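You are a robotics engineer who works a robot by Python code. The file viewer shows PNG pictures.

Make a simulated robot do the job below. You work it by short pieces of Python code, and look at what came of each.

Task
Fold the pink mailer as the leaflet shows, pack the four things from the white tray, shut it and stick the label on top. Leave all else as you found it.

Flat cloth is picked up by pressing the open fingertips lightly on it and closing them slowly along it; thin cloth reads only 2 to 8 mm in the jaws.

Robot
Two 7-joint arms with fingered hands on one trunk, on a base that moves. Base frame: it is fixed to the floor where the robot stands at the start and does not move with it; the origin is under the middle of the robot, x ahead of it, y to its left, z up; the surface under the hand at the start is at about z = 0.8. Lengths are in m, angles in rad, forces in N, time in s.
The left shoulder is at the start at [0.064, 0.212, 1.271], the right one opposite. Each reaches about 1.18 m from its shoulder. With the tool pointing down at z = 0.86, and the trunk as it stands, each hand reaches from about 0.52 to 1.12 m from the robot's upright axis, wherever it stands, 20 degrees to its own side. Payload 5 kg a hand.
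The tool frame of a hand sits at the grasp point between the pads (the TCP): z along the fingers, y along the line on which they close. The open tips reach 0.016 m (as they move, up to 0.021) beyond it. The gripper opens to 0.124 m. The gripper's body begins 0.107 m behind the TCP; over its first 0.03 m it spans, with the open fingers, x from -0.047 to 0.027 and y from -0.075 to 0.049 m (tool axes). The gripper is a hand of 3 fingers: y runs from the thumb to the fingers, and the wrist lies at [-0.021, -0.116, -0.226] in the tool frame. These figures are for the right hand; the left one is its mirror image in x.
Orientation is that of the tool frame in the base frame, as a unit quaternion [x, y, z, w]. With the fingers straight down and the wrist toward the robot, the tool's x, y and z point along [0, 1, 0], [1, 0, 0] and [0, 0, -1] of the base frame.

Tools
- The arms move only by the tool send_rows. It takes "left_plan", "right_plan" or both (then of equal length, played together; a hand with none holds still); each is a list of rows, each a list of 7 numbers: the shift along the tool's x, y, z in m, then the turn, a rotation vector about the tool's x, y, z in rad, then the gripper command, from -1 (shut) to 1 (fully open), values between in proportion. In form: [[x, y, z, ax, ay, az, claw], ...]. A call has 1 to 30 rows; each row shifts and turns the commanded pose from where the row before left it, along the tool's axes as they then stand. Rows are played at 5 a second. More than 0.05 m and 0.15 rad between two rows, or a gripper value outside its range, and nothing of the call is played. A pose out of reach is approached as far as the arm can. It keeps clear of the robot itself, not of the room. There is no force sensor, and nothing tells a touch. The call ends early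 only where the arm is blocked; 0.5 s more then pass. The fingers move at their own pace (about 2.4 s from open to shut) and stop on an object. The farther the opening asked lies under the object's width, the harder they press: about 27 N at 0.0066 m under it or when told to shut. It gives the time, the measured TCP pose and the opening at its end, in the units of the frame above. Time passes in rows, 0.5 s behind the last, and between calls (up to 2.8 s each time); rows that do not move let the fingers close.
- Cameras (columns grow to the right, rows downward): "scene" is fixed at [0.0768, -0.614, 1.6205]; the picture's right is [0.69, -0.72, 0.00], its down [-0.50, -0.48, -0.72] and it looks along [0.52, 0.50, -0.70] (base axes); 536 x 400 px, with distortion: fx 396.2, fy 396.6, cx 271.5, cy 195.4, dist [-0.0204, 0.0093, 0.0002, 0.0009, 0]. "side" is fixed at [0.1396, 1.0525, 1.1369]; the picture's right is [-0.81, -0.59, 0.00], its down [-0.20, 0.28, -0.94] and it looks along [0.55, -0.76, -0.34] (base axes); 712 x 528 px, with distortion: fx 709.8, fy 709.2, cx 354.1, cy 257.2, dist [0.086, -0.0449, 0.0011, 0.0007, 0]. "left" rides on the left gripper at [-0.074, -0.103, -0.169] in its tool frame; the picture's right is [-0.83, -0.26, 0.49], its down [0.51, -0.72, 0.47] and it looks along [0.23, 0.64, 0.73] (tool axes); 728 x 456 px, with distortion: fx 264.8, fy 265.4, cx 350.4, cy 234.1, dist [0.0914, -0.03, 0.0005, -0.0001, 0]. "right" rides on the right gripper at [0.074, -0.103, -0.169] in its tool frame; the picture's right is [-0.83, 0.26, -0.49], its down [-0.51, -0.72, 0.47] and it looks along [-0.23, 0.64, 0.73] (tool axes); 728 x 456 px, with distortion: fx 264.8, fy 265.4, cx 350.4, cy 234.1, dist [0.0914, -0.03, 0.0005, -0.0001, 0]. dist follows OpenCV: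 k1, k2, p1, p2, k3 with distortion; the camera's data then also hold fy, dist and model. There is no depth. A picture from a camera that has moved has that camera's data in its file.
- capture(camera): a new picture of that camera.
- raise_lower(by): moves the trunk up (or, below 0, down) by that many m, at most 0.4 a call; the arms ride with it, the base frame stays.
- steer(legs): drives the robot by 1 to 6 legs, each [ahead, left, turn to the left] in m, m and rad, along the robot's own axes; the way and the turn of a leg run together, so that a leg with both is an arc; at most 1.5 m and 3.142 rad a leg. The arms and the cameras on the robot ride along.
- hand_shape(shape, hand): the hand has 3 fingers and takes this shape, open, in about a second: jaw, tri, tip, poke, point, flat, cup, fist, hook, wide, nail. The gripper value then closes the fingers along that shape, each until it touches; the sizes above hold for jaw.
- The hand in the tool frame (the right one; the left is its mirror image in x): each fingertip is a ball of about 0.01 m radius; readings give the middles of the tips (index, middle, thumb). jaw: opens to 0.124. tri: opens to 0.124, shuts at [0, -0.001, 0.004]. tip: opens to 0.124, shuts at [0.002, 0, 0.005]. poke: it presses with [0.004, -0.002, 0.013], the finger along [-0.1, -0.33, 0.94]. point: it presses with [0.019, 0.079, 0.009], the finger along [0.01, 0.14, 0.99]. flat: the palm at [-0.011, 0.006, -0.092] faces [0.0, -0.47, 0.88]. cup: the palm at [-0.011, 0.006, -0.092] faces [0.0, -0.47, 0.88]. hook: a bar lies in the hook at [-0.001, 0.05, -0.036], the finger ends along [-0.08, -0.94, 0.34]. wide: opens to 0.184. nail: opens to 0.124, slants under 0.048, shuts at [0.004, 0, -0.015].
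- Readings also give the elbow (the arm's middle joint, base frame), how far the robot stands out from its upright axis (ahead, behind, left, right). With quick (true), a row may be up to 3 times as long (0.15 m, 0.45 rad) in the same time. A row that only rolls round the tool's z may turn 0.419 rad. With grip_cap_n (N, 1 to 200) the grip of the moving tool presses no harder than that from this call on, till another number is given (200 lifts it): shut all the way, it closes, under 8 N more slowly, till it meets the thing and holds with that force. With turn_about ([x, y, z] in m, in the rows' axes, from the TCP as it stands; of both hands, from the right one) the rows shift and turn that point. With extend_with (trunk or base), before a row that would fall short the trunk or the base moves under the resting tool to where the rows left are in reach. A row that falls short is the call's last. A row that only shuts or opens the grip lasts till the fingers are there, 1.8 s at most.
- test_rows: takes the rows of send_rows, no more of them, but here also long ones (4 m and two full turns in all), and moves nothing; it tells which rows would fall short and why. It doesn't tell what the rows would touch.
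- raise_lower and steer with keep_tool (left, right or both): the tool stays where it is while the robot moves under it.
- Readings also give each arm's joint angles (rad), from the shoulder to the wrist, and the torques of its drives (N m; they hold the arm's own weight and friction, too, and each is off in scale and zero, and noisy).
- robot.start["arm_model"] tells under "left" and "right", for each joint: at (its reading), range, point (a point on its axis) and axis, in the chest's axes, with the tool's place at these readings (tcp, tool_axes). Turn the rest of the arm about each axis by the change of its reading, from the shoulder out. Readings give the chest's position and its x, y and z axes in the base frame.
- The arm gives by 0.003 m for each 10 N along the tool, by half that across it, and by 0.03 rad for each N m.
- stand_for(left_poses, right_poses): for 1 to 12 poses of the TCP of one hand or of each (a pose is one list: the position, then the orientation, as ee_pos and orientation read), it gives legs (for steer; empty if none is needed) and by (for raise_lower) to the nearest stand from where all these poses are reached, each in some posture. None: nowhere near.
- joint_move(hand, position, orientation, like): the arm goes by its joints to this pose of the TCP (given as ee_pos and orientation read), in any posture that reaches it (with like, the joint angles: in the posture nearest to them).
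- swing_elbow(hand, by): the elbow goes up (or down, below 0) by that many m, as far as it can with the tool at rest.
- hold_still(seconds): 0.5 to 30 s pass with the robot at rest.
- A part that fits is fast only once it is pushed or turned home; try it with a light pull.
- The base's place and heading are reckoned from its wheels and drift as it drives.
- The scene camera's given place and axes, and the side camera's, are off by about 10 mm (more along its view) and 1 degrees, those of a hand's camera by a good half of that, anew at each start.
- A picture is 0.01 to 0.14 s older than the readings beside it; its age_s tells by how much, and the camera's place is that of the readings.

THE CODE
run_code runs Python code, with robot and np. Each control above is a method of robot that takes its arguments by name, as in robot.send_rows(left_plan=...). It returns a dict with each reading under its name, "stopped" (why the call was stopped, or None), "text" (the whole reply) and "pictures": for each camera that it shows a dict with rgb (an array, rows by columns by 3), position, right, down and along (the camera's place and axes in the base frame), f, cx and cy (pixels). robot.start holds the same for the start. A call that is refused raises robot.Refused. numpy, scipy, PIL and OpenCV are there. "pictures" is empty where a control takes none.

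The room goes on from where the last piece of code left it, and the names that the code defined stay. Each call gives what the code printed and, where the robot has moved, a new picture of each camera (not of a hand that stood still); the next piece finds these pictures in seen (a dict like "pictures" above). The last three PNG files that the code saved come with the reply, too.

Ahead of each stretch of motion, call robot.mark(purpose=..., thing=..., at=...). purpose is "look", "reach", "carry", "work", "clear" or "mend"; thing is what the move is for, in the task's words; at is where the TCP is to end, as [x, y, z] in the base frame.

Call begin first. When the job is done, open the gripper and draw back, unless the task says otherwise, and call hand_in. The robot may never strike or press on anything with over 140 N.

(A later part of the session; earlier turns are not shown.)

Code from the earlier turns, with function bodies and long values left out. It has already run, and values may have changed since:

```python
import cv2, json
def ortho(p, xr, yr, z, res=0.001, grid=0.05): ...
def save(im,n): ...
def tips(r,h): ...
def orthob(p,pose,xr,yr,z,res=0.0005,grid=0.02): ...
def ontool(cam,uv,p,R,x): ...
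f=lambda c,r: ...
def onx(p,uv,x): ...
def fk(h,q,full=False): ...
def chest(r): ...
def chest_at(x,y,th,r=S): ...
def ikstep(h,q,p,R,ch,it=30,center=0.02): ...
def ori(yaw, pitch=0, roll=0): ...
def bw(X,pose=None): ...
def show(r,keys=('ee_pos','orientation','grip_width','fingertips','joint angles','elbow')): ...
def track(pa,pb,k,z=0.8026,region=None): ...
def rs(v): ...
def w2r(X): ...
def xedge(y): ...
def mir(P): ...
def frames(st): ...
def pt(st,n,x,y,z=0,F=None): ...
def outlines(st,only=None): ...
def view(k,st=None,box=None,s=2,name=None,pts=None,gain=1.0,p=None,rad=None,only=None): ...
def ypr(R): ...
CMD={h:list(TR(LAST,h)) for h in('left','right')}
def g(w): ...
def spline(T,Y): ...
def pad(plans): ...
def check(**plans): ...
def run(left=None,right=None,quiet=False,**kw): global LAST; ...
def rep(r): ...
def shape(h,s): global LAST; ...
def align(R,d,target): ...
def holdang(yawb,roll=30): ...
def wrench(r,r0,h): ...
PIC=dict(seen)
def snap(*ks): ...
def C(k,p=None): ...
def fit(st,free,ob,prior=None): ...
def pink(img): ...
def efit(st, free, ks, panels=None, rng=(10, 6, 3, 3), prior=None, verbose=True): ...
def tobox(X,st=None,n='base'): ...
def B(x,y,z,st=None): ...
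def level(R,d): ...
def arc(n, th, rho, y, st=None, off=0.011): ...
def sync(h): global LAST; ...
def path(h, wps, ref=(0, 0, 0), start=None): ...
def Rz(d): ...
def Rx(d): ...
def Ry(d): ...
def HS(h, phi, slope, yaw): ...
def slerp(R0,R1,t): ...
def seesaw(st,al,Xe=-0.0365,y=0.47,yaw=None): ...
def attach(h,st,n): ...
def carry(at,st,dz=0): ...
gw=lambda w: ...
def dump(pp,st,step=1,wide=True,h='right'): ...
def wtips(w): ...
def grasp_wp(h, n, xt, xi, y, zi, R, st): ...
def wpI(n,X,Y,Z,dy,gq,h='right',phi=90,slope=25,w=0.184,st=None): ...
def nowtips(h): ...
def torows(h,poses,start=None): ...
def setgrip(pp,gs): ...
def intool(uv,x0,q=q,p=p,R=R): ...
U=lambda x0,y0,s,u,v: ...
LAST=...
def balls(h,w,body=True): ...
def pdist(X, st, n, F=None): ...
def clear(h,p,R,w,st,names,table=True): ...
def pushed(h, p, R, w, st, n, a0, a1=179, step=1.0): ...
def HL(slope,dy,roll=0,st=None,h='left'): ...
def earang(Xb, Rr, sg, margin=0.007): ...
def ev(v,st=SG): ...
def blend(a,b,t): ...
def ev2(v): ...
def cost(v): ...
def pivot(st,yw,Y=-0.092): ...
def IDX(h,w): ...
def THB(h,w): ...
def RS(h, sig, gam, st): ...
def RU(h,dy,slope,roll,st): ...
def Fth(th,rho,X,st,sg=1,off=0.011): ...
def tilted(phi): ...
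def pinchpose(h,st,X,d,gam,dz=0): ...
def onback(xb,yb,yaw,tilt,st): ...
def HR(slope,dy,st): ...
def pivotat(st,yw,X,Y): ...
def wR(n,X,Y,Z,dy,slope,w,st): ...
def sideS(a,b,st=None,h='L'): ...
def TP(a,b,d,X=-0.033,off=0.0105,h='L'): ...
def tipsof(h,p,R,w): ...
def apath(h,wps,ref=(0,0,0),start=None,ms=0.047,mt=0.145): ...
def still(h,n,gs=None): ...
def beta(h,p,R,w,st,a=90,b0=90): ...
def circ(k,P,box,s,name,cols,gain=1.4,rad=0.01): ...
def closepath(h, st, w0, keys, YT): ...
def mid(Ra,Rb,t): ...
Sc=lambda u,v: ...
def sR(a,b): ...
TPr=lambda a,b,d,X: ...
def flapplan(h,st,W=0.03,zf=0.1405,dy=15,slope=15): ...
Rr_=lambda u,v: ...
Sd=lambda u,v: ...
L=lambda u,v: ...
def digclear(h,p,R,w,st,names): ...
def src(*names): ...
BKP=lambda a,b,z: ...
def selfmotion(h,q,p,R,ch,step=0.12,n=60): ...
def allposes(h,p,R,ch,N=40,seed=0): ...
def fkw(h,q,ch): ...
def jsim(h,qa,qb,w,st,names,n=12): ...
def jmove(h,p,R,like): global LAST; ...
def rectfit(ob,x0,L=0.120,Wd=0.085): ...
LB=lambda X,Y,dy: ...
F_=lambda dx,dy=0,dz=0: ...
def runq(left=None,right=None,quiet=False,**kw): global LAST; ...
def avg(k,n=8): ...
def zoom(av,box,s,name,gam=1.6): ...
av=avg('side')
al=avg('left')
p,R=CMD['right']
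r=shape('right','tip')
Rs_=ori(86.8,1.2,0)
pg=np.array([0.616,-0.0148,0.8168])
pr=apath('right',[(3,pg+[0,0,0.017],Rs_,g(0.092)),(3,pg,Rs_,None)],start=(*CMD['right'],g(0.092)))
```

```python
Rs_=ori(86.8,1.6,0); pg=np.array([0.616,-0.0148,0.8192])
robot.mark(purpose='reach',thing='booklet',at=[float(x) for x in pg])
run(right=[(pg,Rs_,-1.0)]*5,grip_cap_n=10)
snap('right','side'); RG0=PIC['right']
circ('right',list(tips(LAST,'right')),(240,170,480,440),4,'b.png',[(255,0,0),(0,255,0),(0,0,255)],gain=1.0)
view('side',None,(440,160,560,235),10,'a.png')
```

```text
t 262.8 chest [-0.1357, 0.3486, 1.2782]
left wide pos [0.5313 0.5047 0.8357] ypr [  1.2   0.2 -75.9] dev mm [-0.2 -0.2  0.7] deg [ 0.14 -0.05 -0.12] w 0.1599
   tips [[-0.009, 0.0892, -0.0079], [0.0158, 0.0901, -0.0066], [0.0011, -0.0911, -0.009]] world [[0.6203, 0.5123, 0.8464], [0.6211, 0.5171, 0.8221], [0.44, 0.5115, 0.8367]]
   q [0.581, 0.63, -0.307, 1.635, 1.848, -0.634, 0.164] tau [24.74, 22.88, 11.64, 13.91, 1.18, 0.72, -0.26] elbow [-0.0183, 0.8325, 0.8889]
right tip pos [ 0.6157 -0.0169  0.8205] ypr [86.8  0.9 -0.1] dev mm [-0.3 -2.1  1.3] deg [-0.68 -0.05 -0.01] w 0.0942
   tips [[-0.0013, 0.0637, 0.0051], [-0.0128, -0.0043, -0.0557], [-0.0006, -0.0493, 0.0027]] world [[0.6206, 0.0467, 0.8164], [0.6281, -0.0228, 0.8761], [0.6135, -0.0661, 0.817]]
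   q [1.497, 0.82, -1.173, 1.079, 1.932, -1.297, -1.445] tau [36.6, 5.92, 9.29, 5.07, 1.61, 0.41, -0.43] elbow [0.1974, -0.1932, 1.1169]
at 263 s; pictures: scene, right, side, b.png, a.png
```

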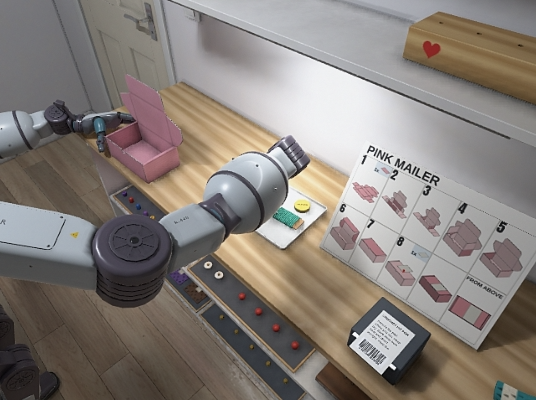

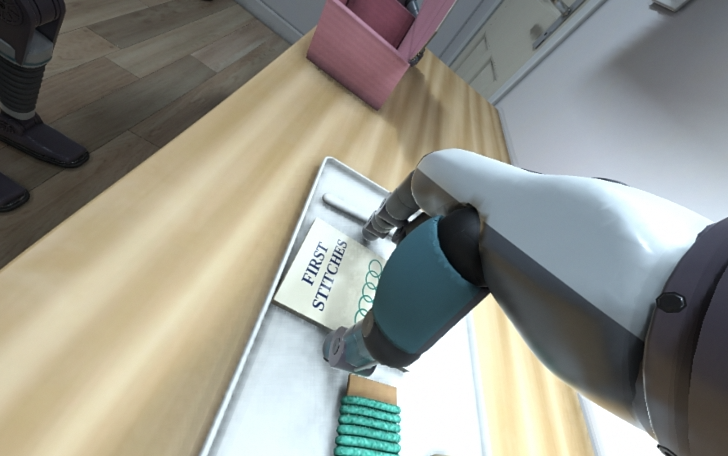

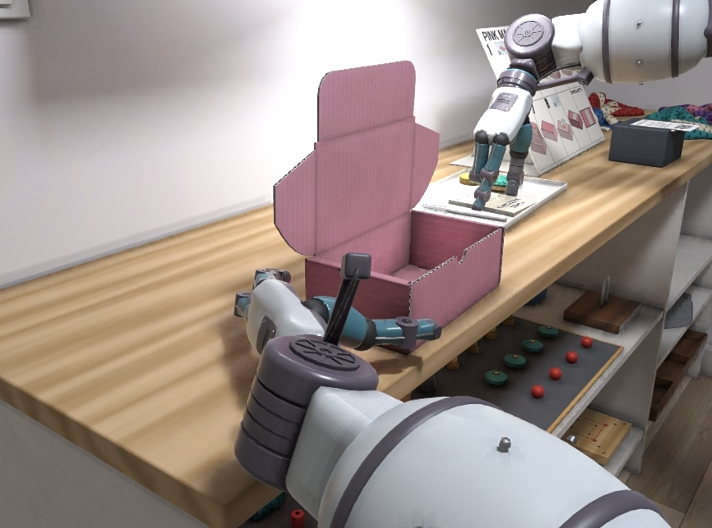

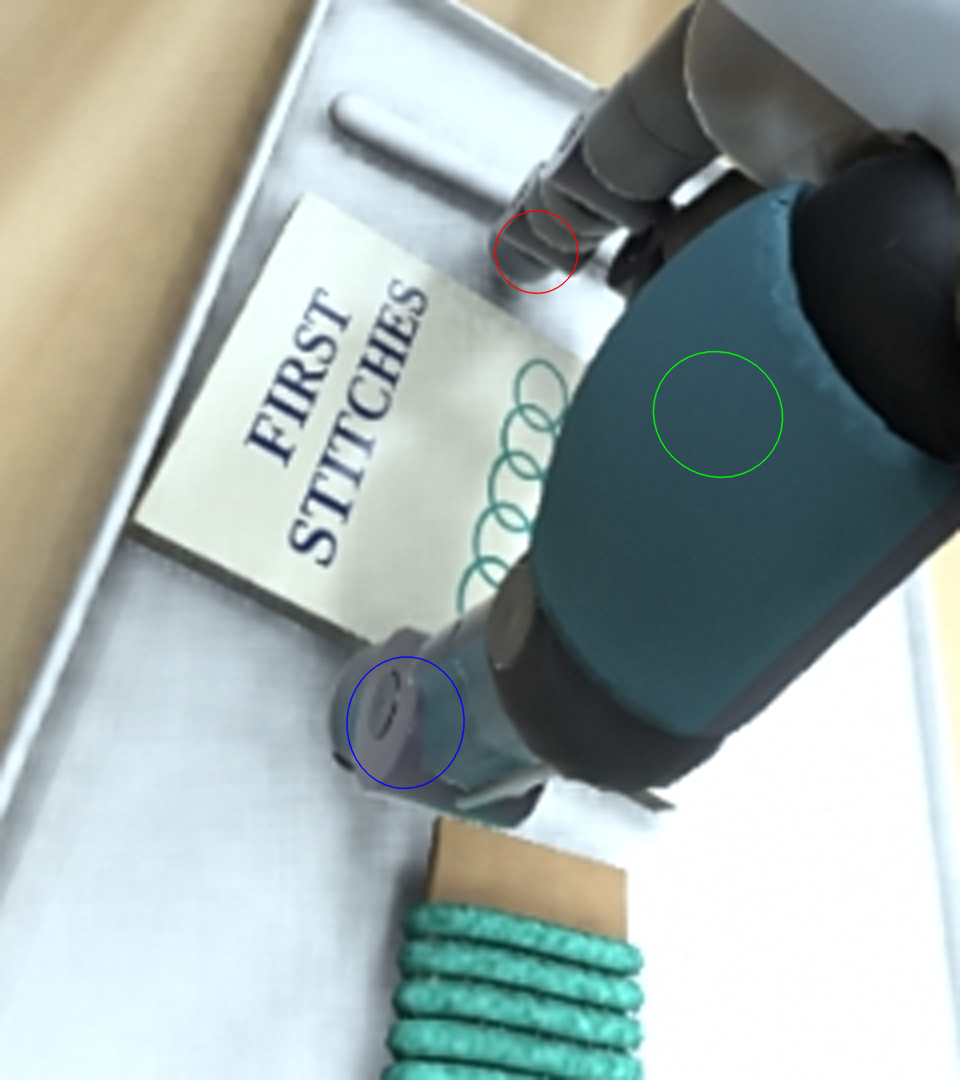

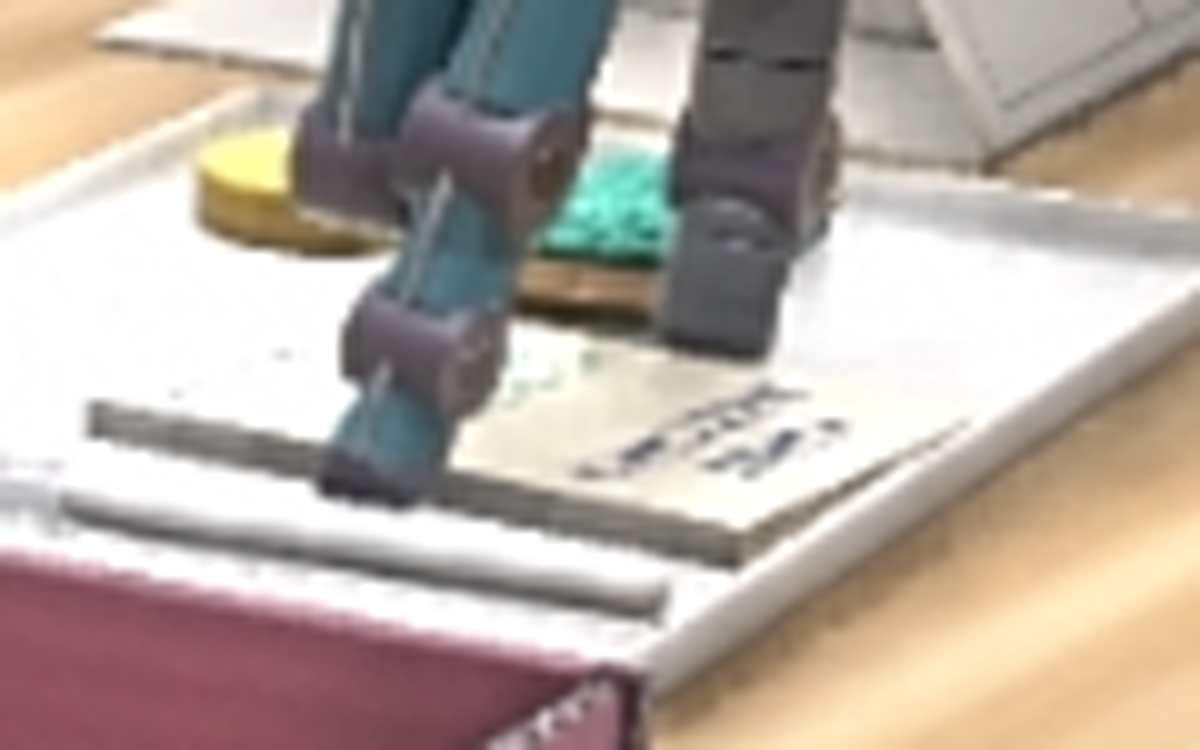

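```python
Rs_=ori(86.8,0.8,0); pg=np.array([0.616,-0.0130,0.8200])
robot.mark(purpose='mend',thing='booklet',at=[float(x) for x in pg])
run(right=[(pg+[0,0,0.0015],Rs_,g(0.112))]*2+[(pg+[0,0,0.0015],Rs_,g(0.094))]*3+[(pg,Rs_,g(0.094))]+[(pg,Rs_,-1.0)]*3,grip_cap_n=12)
snap('right','side'); RG0=PIC['right']
circ('right',list(tips(LAST,'right')),(240,170,480,440),4,'b.png',[(255,0,0),(0,255,0),(0,0,255)],gain=1.0)
view('side',None,(440,160,560,235),10,'a.png')
```

```text
t 266.3 chest [-0.1334, 0.3472, 1.2789]
left wide pos [0.5314 0.5047 0.8355] ypr [  1.2   0.2 -75.9] dev mm [-0.1 -0.2  0.5] deg [ 0.14 -0.05 -0.12] w 0.1599
   tips [[-0.009, 0.0892, -0.0079], [0.0158, 0.0901, -0.0066], [0.0011, -0.0911, -0.009]] world [[0.6204, 0.5123, 0.8462], [0.6212, 0.5171, 0.8219], [0.4401, 0.5115, 0.8365]]
   q [0.581, 0.63, -0.307, 1.635, 1.848, -0.634, 0.164] tau [24.58, 23.18, 12.3, 13.63, 1.24, 0.74, -0.18] elbow [-0.0183, 0.8325, 0.8889]
right tip pos [ 0.6145 -0.0123  0.8205] ypr [86.8  0.9 -0.1] dev mm [-1.5  0.7  0.5] deg [ 0.11 -0.1  -0.01] w 0.0768
   tips [[-0.0003, 0.0467, 0.0044], [-0.0118, -0.0041, -0.0627], [0.0007, -0.053, 0.004]] world [[0.6174, 0.0344, 0.8169], [0.6259, -0.0181, 0.8831], [0.6108, -0.0651, 0.8156]]
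   q [1.497, 0.822, -1.173, 1.087, 1.93, -1.295, -1.438] tau [39.13, 7.71, 10.75, 4.68, 1.36, 0.26, -0.55] elbow [0.1937, -0.1937, 1.1122]
at 266 s; pictures: scene, right, side, b.png, a.png
```

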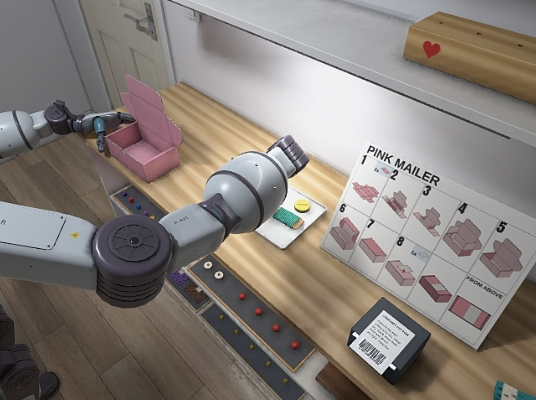

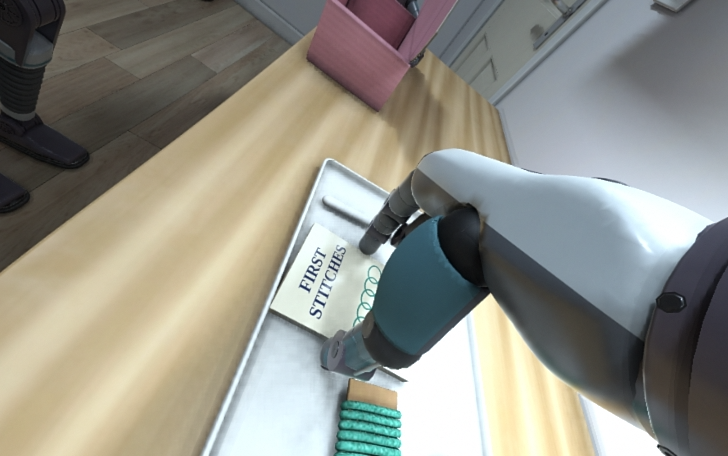

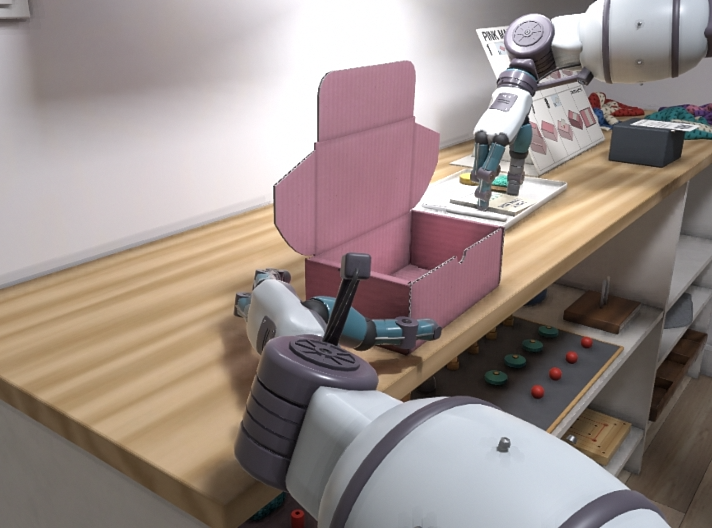

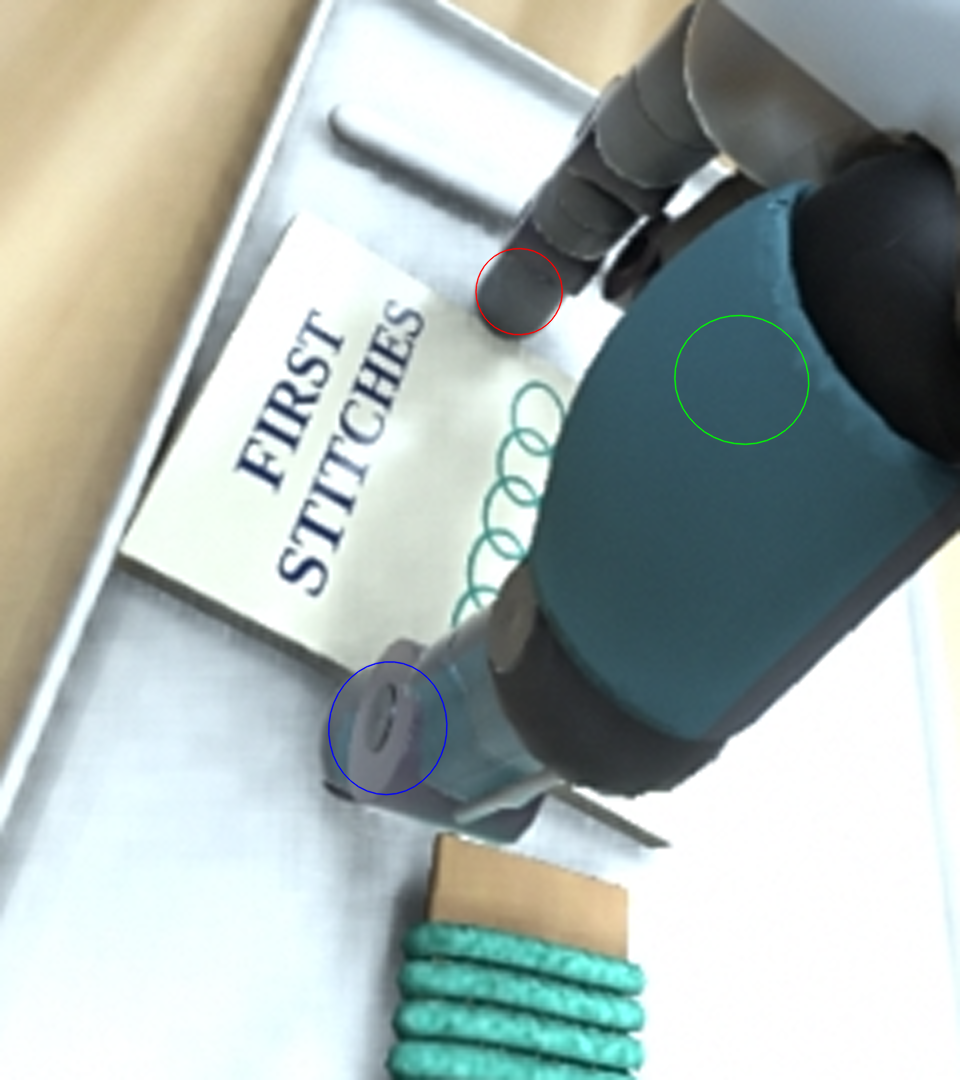

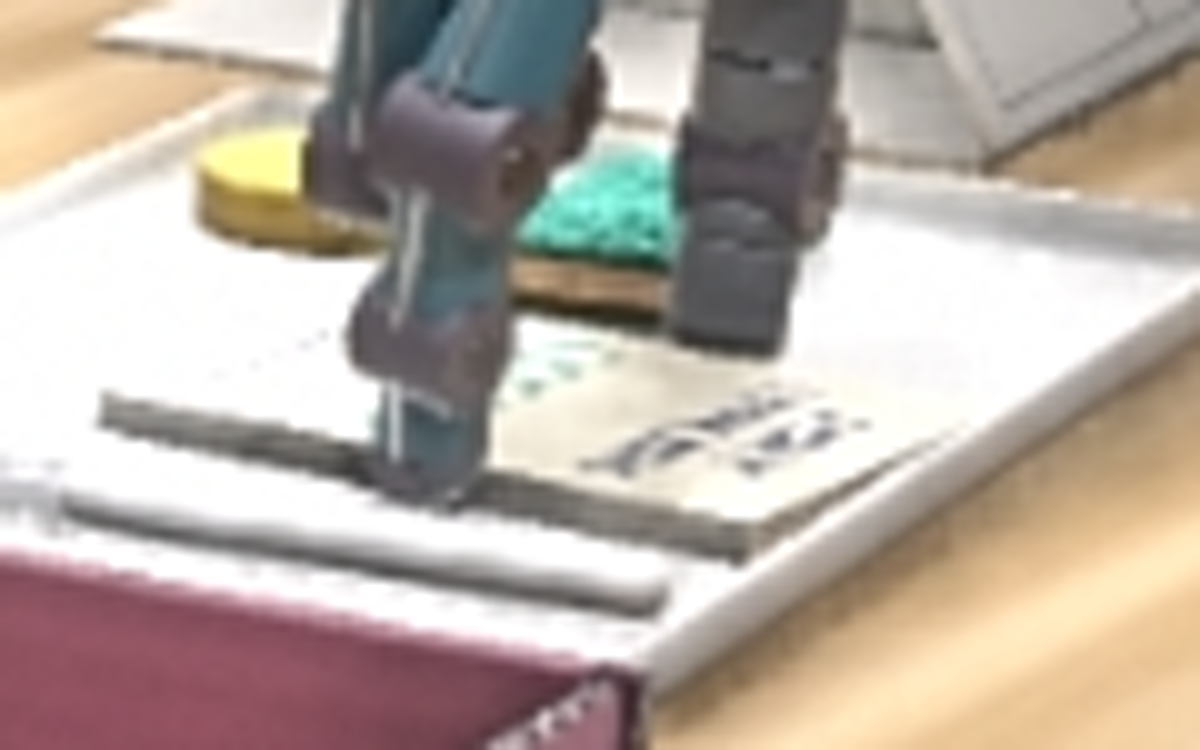

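```python
p,R=CMD['right']
pr=apath('right',[(2,p+[0.004,0.002,0.021],R,None)])
robot.mark(purpose='carry',thing='booklet',at=[0.652,0.094,0.829])
run(right=pr)
snap('right','side'); RG1=PIC['right']
circ('right',list(tips(LAST,'right')),(240,170,480,440),4,'b.png',[(255,0,0),(0,255,0),(0,0,255)],gain=1.0)
view('side',None,(440,150,560,235),10,'a.png')
```

```text
t 267.2 chest [-0.1334, 0.3474, 1.2798]
left wide pos [0.5314 0.5046 0.8354] ypr [  1.4  -0.  -75.9] dev mm [-0.1 -0.3  0.4] deg [ 0.07  0.01 -0.17] w 0.1599
   tips [[-0.009, 0.0892, -0.0079], [0.0158, 0.0901, -0.0066], [0.0011, -0.0911, -0.009]] world [[0.6205, 0.5121, 0.846], [0.6212, 0.5169, 0.8217], [0.4401, 0.5115, 0.8365]]
   q [0.579, 0.628, -0.307, 1.634, 1.85, -0.634, 0.162] tau [25.19, 23.83, 11.4, 14.37, 1.06, 0.94, -0.13] elbow [-0.0217, 0.8298, 0.888]
right tip pos [ 0.6189 -0.0107  0.8398] ypr [86.8  0.8 -0.1] dev mm [-1.1  0.3 -1.2] deg [-0.   -0.09 -0.01] w 0.0572
   tips [[0.0007, 0.0341, 0.0054], [-0.0122, -0.0053, -0.0581], [0.0002, -0.0419, 0.0038]] world [[0.6201, 0.0235, 0.8349], [0.6306, -0.0175, 0.8978], [0.6164, -0.0525, 0.8354]]
   q [1.527, 0.826, -1.189, 1.094, 1.937, -1.307, -1.419] tau [40.42, 7.53, 11.45, 4.27, 1.69, 0.38, -0.37] elbow [0.2011, -0.1958, 1.1264]
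at 267 s; pictures: scene, right, side, b.png, a.png
```

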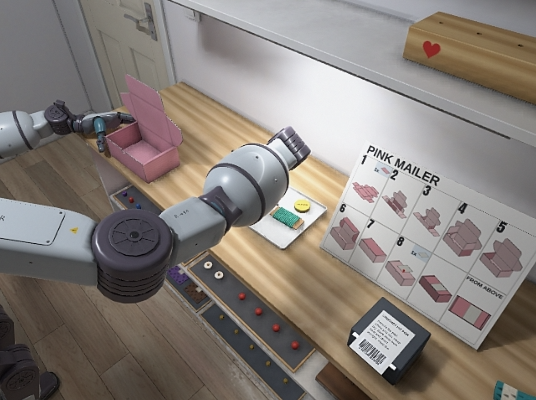

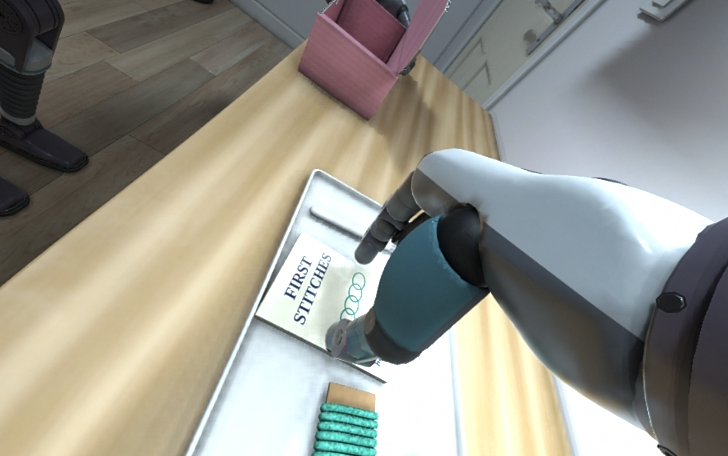

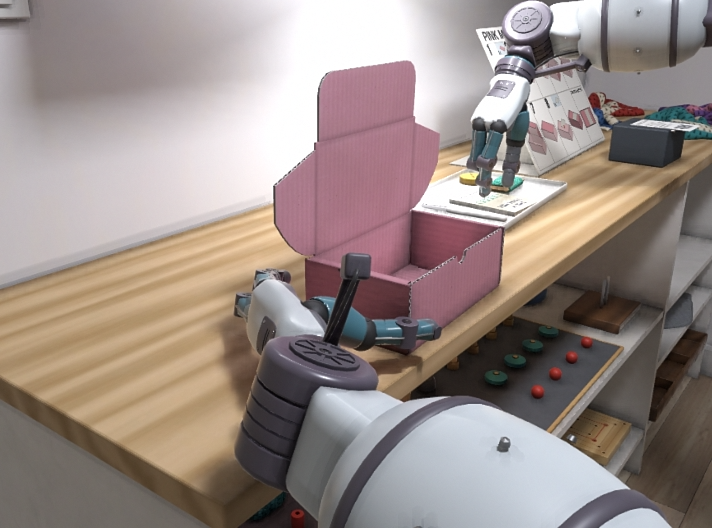

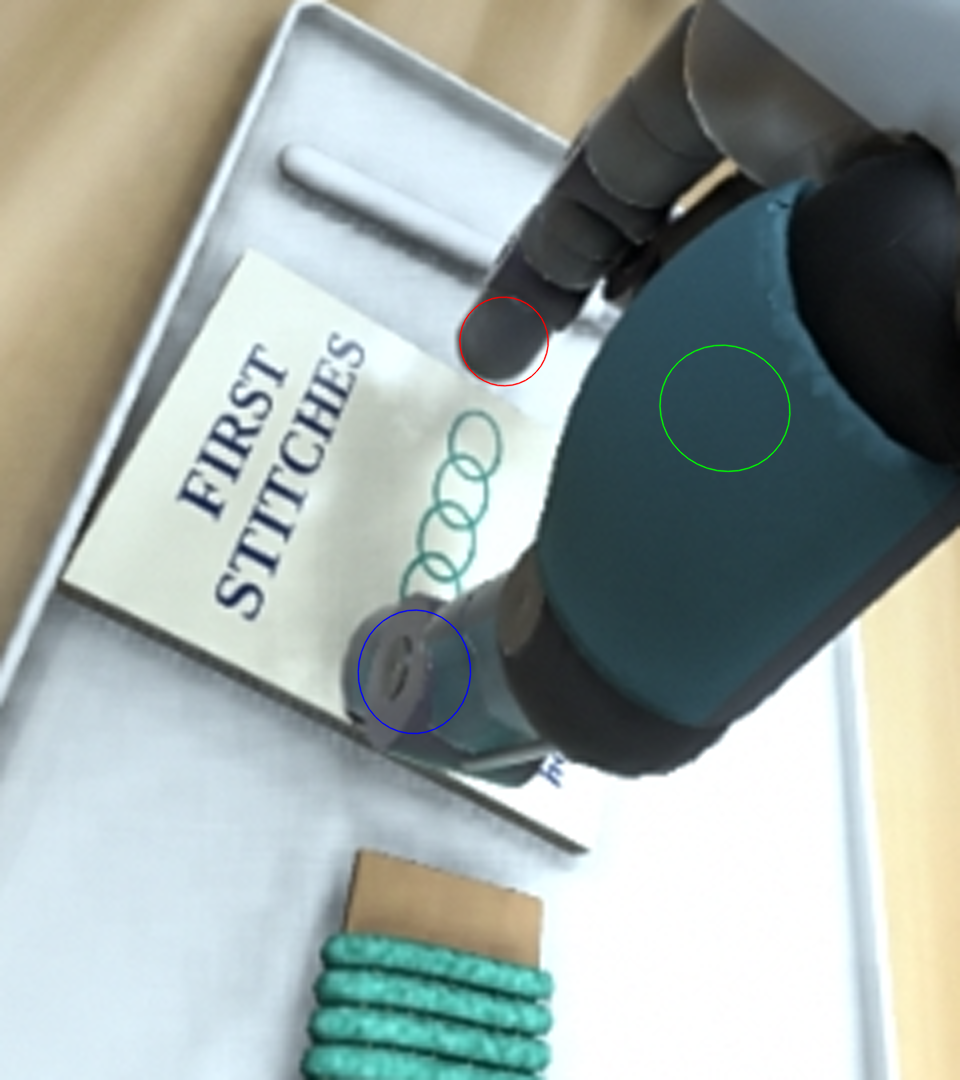

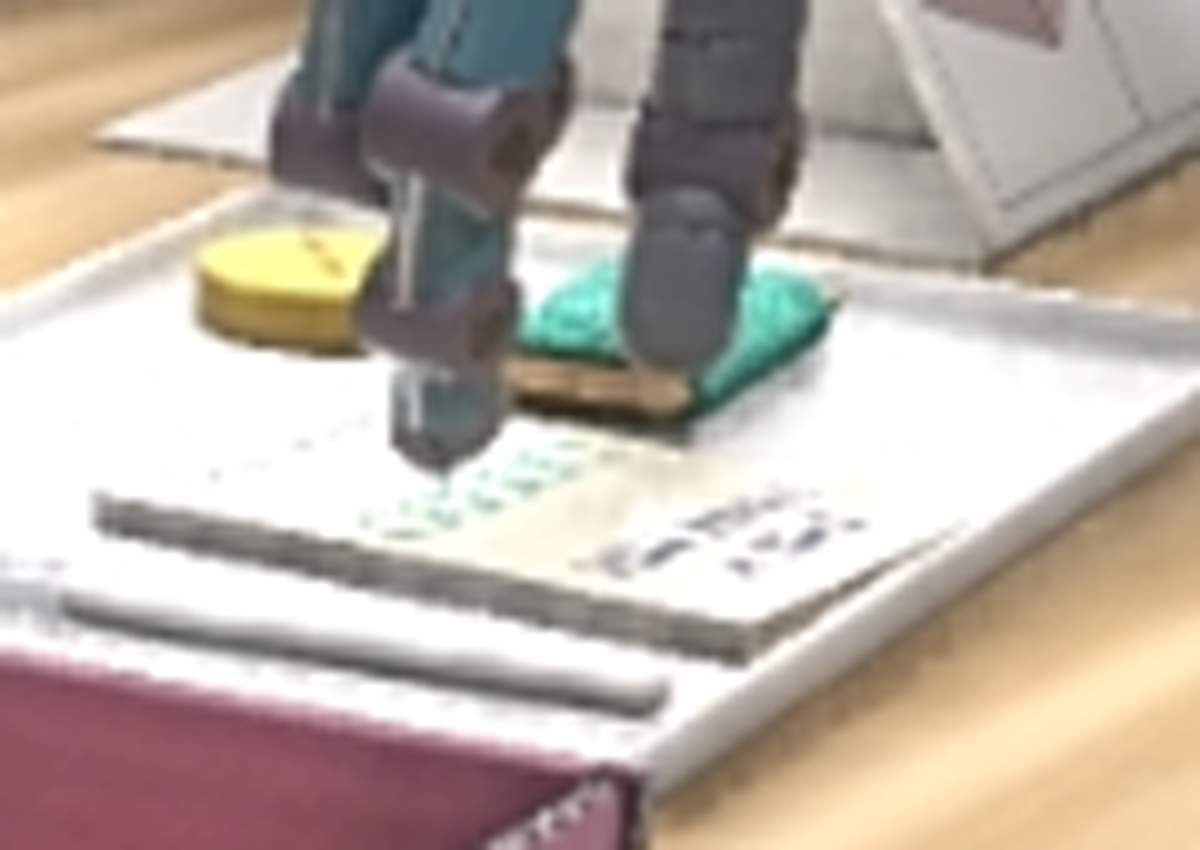

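```python
TM=np.array([0,0,0.0043]); Rs_=ori(86.8,0.5,-40)
c0=np.array([0.6195,-0.0168,0.8158])
p,R=CMD['right']
pr=apath('right',[(5,c0+[0,0,0.016],Rs_,g(0.108)),(2,c0+[0,0,0.008],Rs_,g(0.096)),(2,c0,Rs_,None)],ref=TM,start=(p,R,g(0.108)))
pr=setgrip(pr,[g(0.108)]*5+[g(0.096)])
check(right=pr)
for p,R,_ in pr[-1:]: 
    Pb,Rr,N=balls('right',0.085); X=p+Pb@R.T; print({n:round(float((X[N==n,2]-Rr[N==n]).min()),4) for n in set(N)})
```

```text
right rows 11 max step 0.005 turn 0.136 ik err 0.0000 margin 0.77 elbow [ 0.07 -0.27  1.08] q [ 1.12  1.05 -0.92  1.56  1.75 -0.63 -1.69]
every row is in reach
right fingertips at the last pose, as now bent (base frame): [[0.619, -0.007, 0.812], [0.591, -0.019, 0.87], [0.618, -0.034, 0.816]]
{np.str_('m2'): 0.8159, np.str_('t2'): 0.8057, np.str_('m0'): 0.8545, np.str_('t1'): 0.8233, np.str_('cam'): 0.8783, np.str_('t0'): 0.8487, np.str_('wrist'): 0.9236, np.str_('i2'): 0.7998, np.str_('i0'): 0.8369, np.str_('m1'): 0.8328, np.str_('palm'): 0.8721, np.str_('i1'): 0.8167}
at 269 s; pictures: scene, right, side
```

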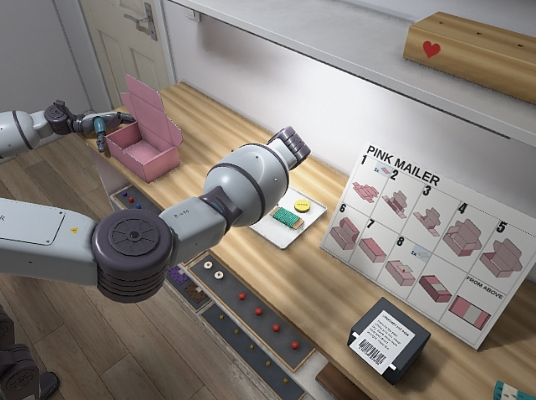

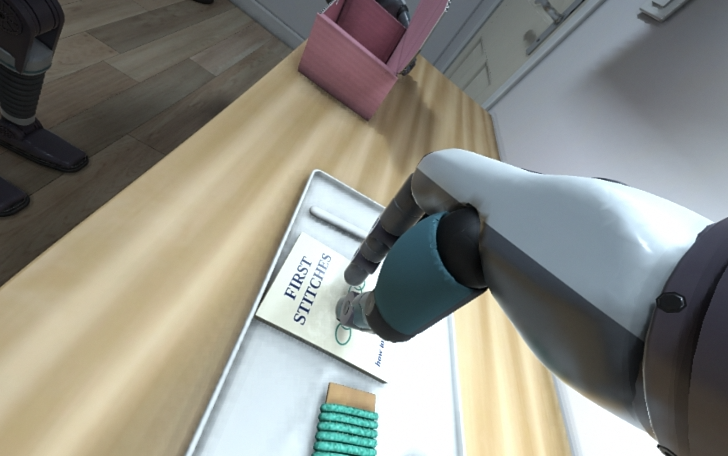

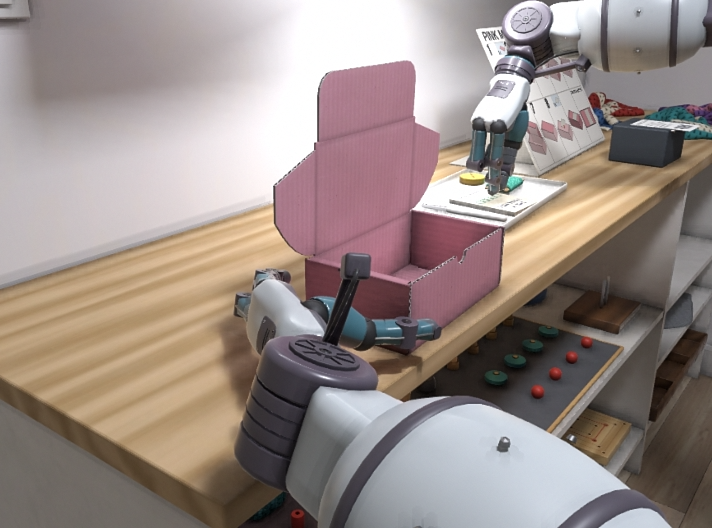

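```python
p,R=CMD['right']
pr=apath('right',[(9,c0+[0,0,0.014],Rs_,g(0.104))],ref=TM,start=(p,R,g(0.104)))
pr=pr+setgrip(pr[-1:],[g(0.096)])*2
robot.mark(purpose='mend',thing='booklet',at=[float(x) for x in c0])
run(right=pr)
snap('right','side'); RG1=PIC['right']
circ('right',list(tips(LAST,'right')),(200,150,480,440),4,'b.png',[(255,0,0),(0,255,0),(0,0,255)],gain=1.0)
circ('side',list(tips(LAST,'right')),(440,140,570,235),10,'a.png',[(255,0,0),(0,255,0),(0,0,255)],gain=1.0)
save(ortho(C('right'),(0.53,0.80),(-0.22,0.16),0.8118,res=0.0004),'c.png')
```

```text
t 271.8 chest [-0.1341, 0.3473, 1.2794]
left wide pos [0.5315 0.5047 0.8354] ypr [  1.2   0.2 -75.9] dev mm [-0.  -0.2  0.4] deg [ 0.14 -0.05 -0.12] w 0.1599
   tips [[-0.009, 0.0892, -0.0079], [0.0158, 0.0901, -0.0066], [0.0011, -0.0911, -0.009]] world [[0.6205, 0.5123, 0.8461], [0.6213, 0.5171, 0.8218], [0.4402, 0.5115, 0.8364]]
   q [0.581, 0.63, -0.307, 1.635, 1.848, -0.634, 0.166] tau [24.77, 23.31, 11.84, 13.55, 1.13, 0.83, -0.25] elbow [-0.0186, 0.8298, 0.8875]
right tip pos [ 0.6159 -0.0162  0.8333] ypr [ 86.5   0.5 -39.7] dev mm [-0.8  0.5  0.2] deg [ 0.04  0.35 -0.26] w 0.0954
   tips [[0.0002, 0.0581, 0.005], [-0.013, -0.0043, -0.0574], [0.0004, -0.059, 0.0037]] world [[0.6221, 0.0417, 0.8297], [0.5891, -0.0194, 0.8858], [0.6147, -0.0752, 0.8298]]
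   q [1.237, 1.087, -1.066, 1.574, 1.813, -0.592, -1.676] tau [30.89, 15.04, 13.84, 4.82, 0.98, 1.35, -0.39] elbow [0.0726, -0.2741, 1.1082]
at 272 s; pictures: scene, right, side, b.png, a.png, c.png
```

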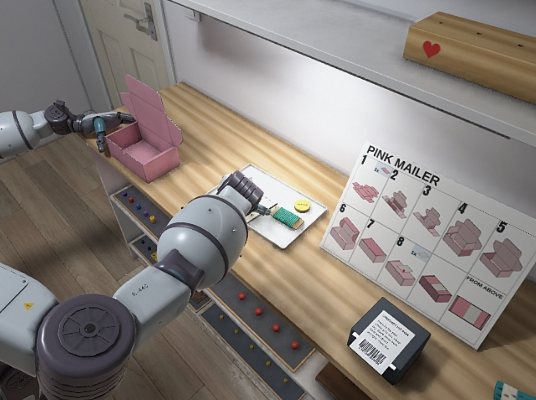

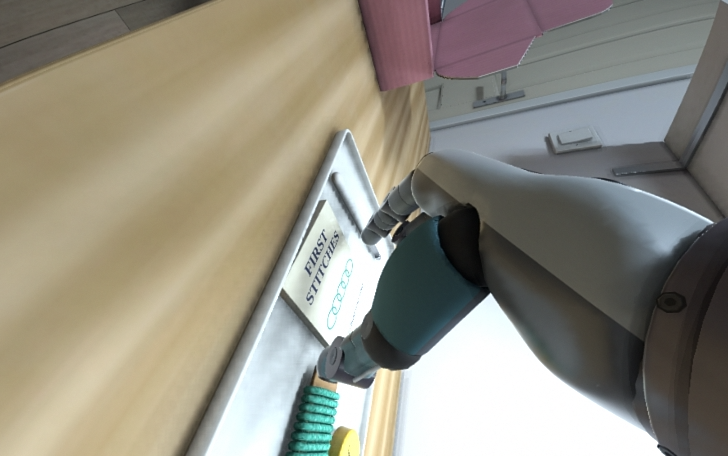

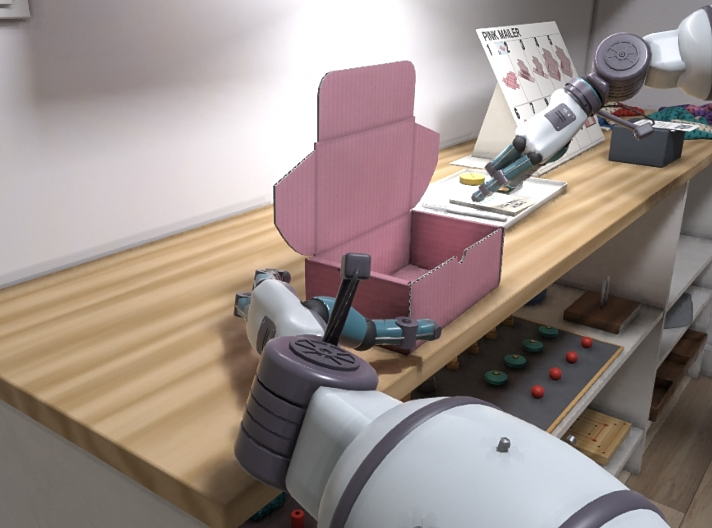

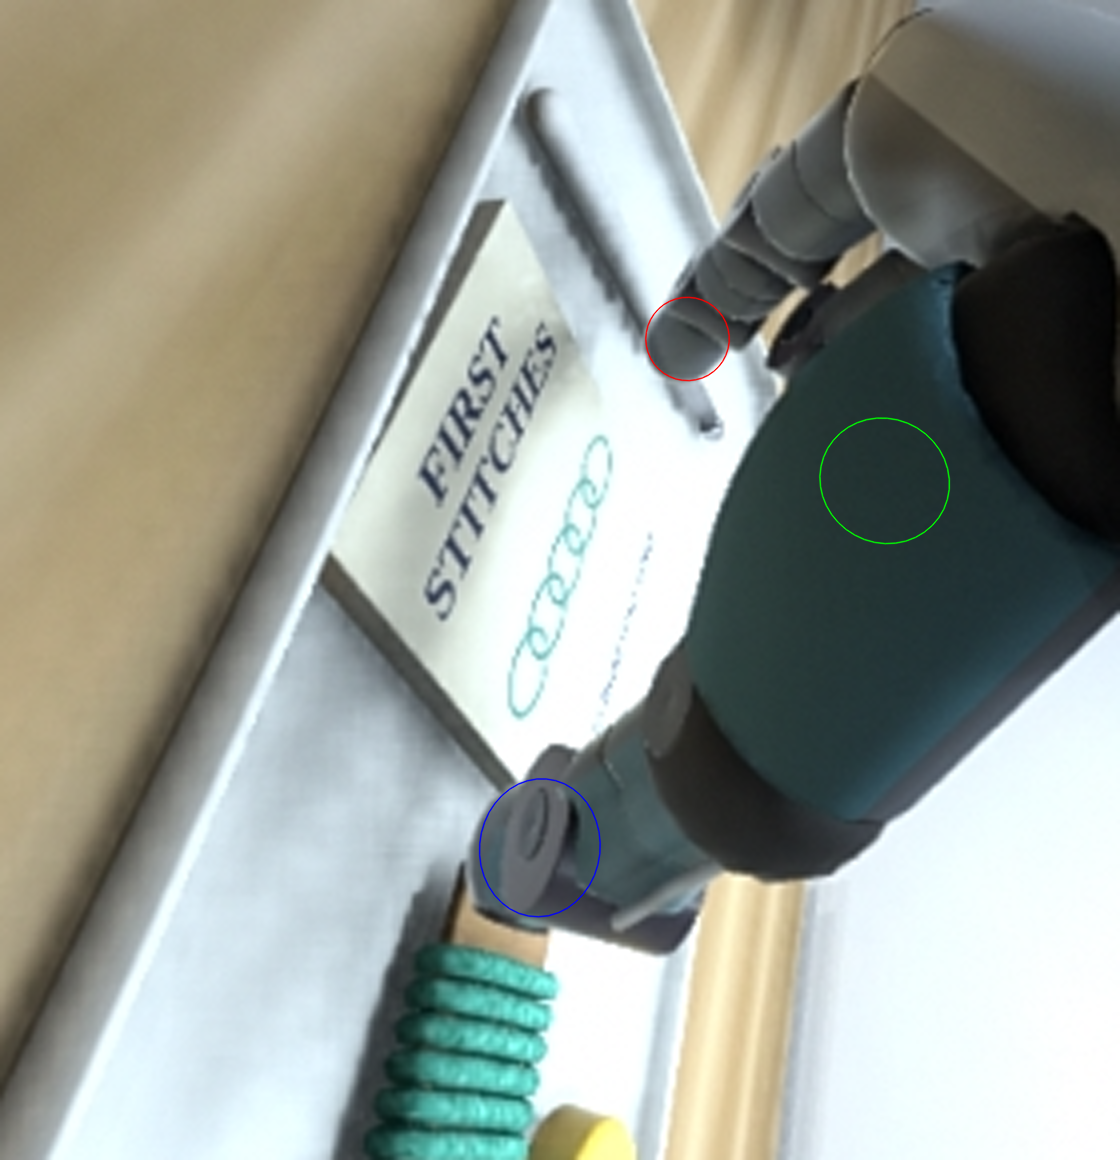

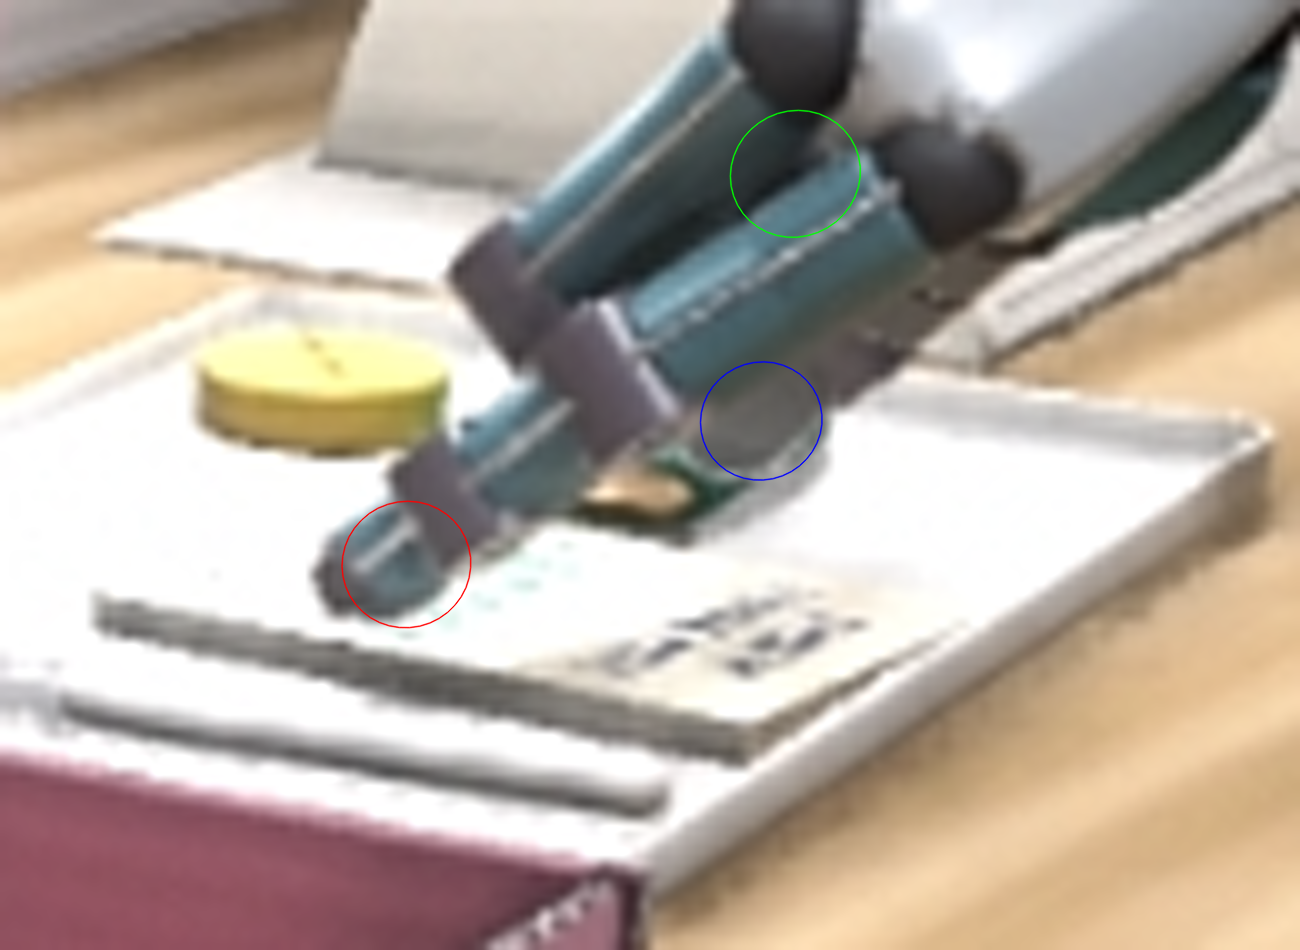

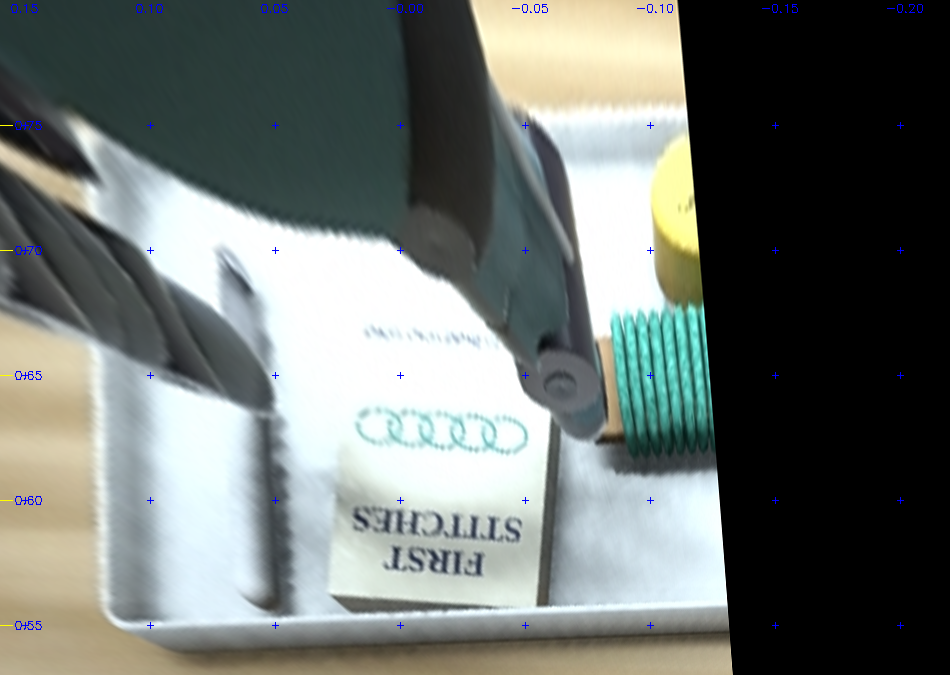

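```python
c0=np.array([0.618,-0.0168,0.8158]); PT=lambda dz:c0+[0,0,dz]-Rs_@TM
pr=apath('right',[(2,c0,Rs_,None)],ref=TM)+[(PT(0),Rs_,-1.0)]*2+[(PT(-0.004),Rs_,-1.0),(PT(-0.0075),Rs_,-1.0)]
robot.mark(purpose='reach',thing='booklet',at=[float(x) for x in PT(-0.002)])
run(right=pr,grip_cap_n=8)
snap('right','side'); RG0=PIC['right']
circ('right',list(tips(LAST,'right')),(200,150,480,440),4,'b.png',[(255,0,0),(0,255,0),(0,0,255)],gain=1.0)
view('side',None,(440,160,560,235),10,'a.png')
```

```text
t 274.5 chest [-0.1356, 0.3483, 1.2802]
left wide pos [0.5306 0.5051 0.8359] ypr [  0.7   0.7 -76. ] dev mm [-0.9  0.2  0.9] deg [ 0.02 -0.17 -0.13] w 0.1599
   tips [[-0.009, 0.0892, -0.0079], [0.0158, 0.0901, -0.0066], [0.0011, -0.0911, -0.009]] world [[0.6196, 0.5127, 0.8468], [0.6205, 0.5175, 0.8224], [0.4393, 0.5119, 0.8367]]
   q [0.579, 0.628, -0.307, 1.632, 1.85, -0.634, 0.162] tau [23.84, 23.02, 12.02, 13.35, 1.19, 0.73, -0.17] elbow [-0.0199, 0.8325, 0.8899]
right tip pos [ 0.6143 -0.0152  0.8162] ypr [ 86.9   0.2 -40.1] dev mm [-0.9  1.5  4.6] deg [-0.27 -0.11 -0.13] w 0.0768
   tips [[-0.001, 0.048, 0.0047], [-0.0123, -0.0038, -0.0671], [-0.0023, -0.0506, 0.003]] world [[0.6206, 0.0325, 0.8134], [0.5803, -0.0173, 0.8754], [0.6153, -0.0659, 0.8153]]
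   q [1.218, 1.079, -1.073, 1.559, 1.826, -0.567, -1.716] tau [21.64, 15.87, 8.91, 3.45, 0.12, 0.25, -0.38] elbow [0.0745, -0.2678, 1.1006]
at 274 s; pictures: scene, right, side, b.png, a.png
```

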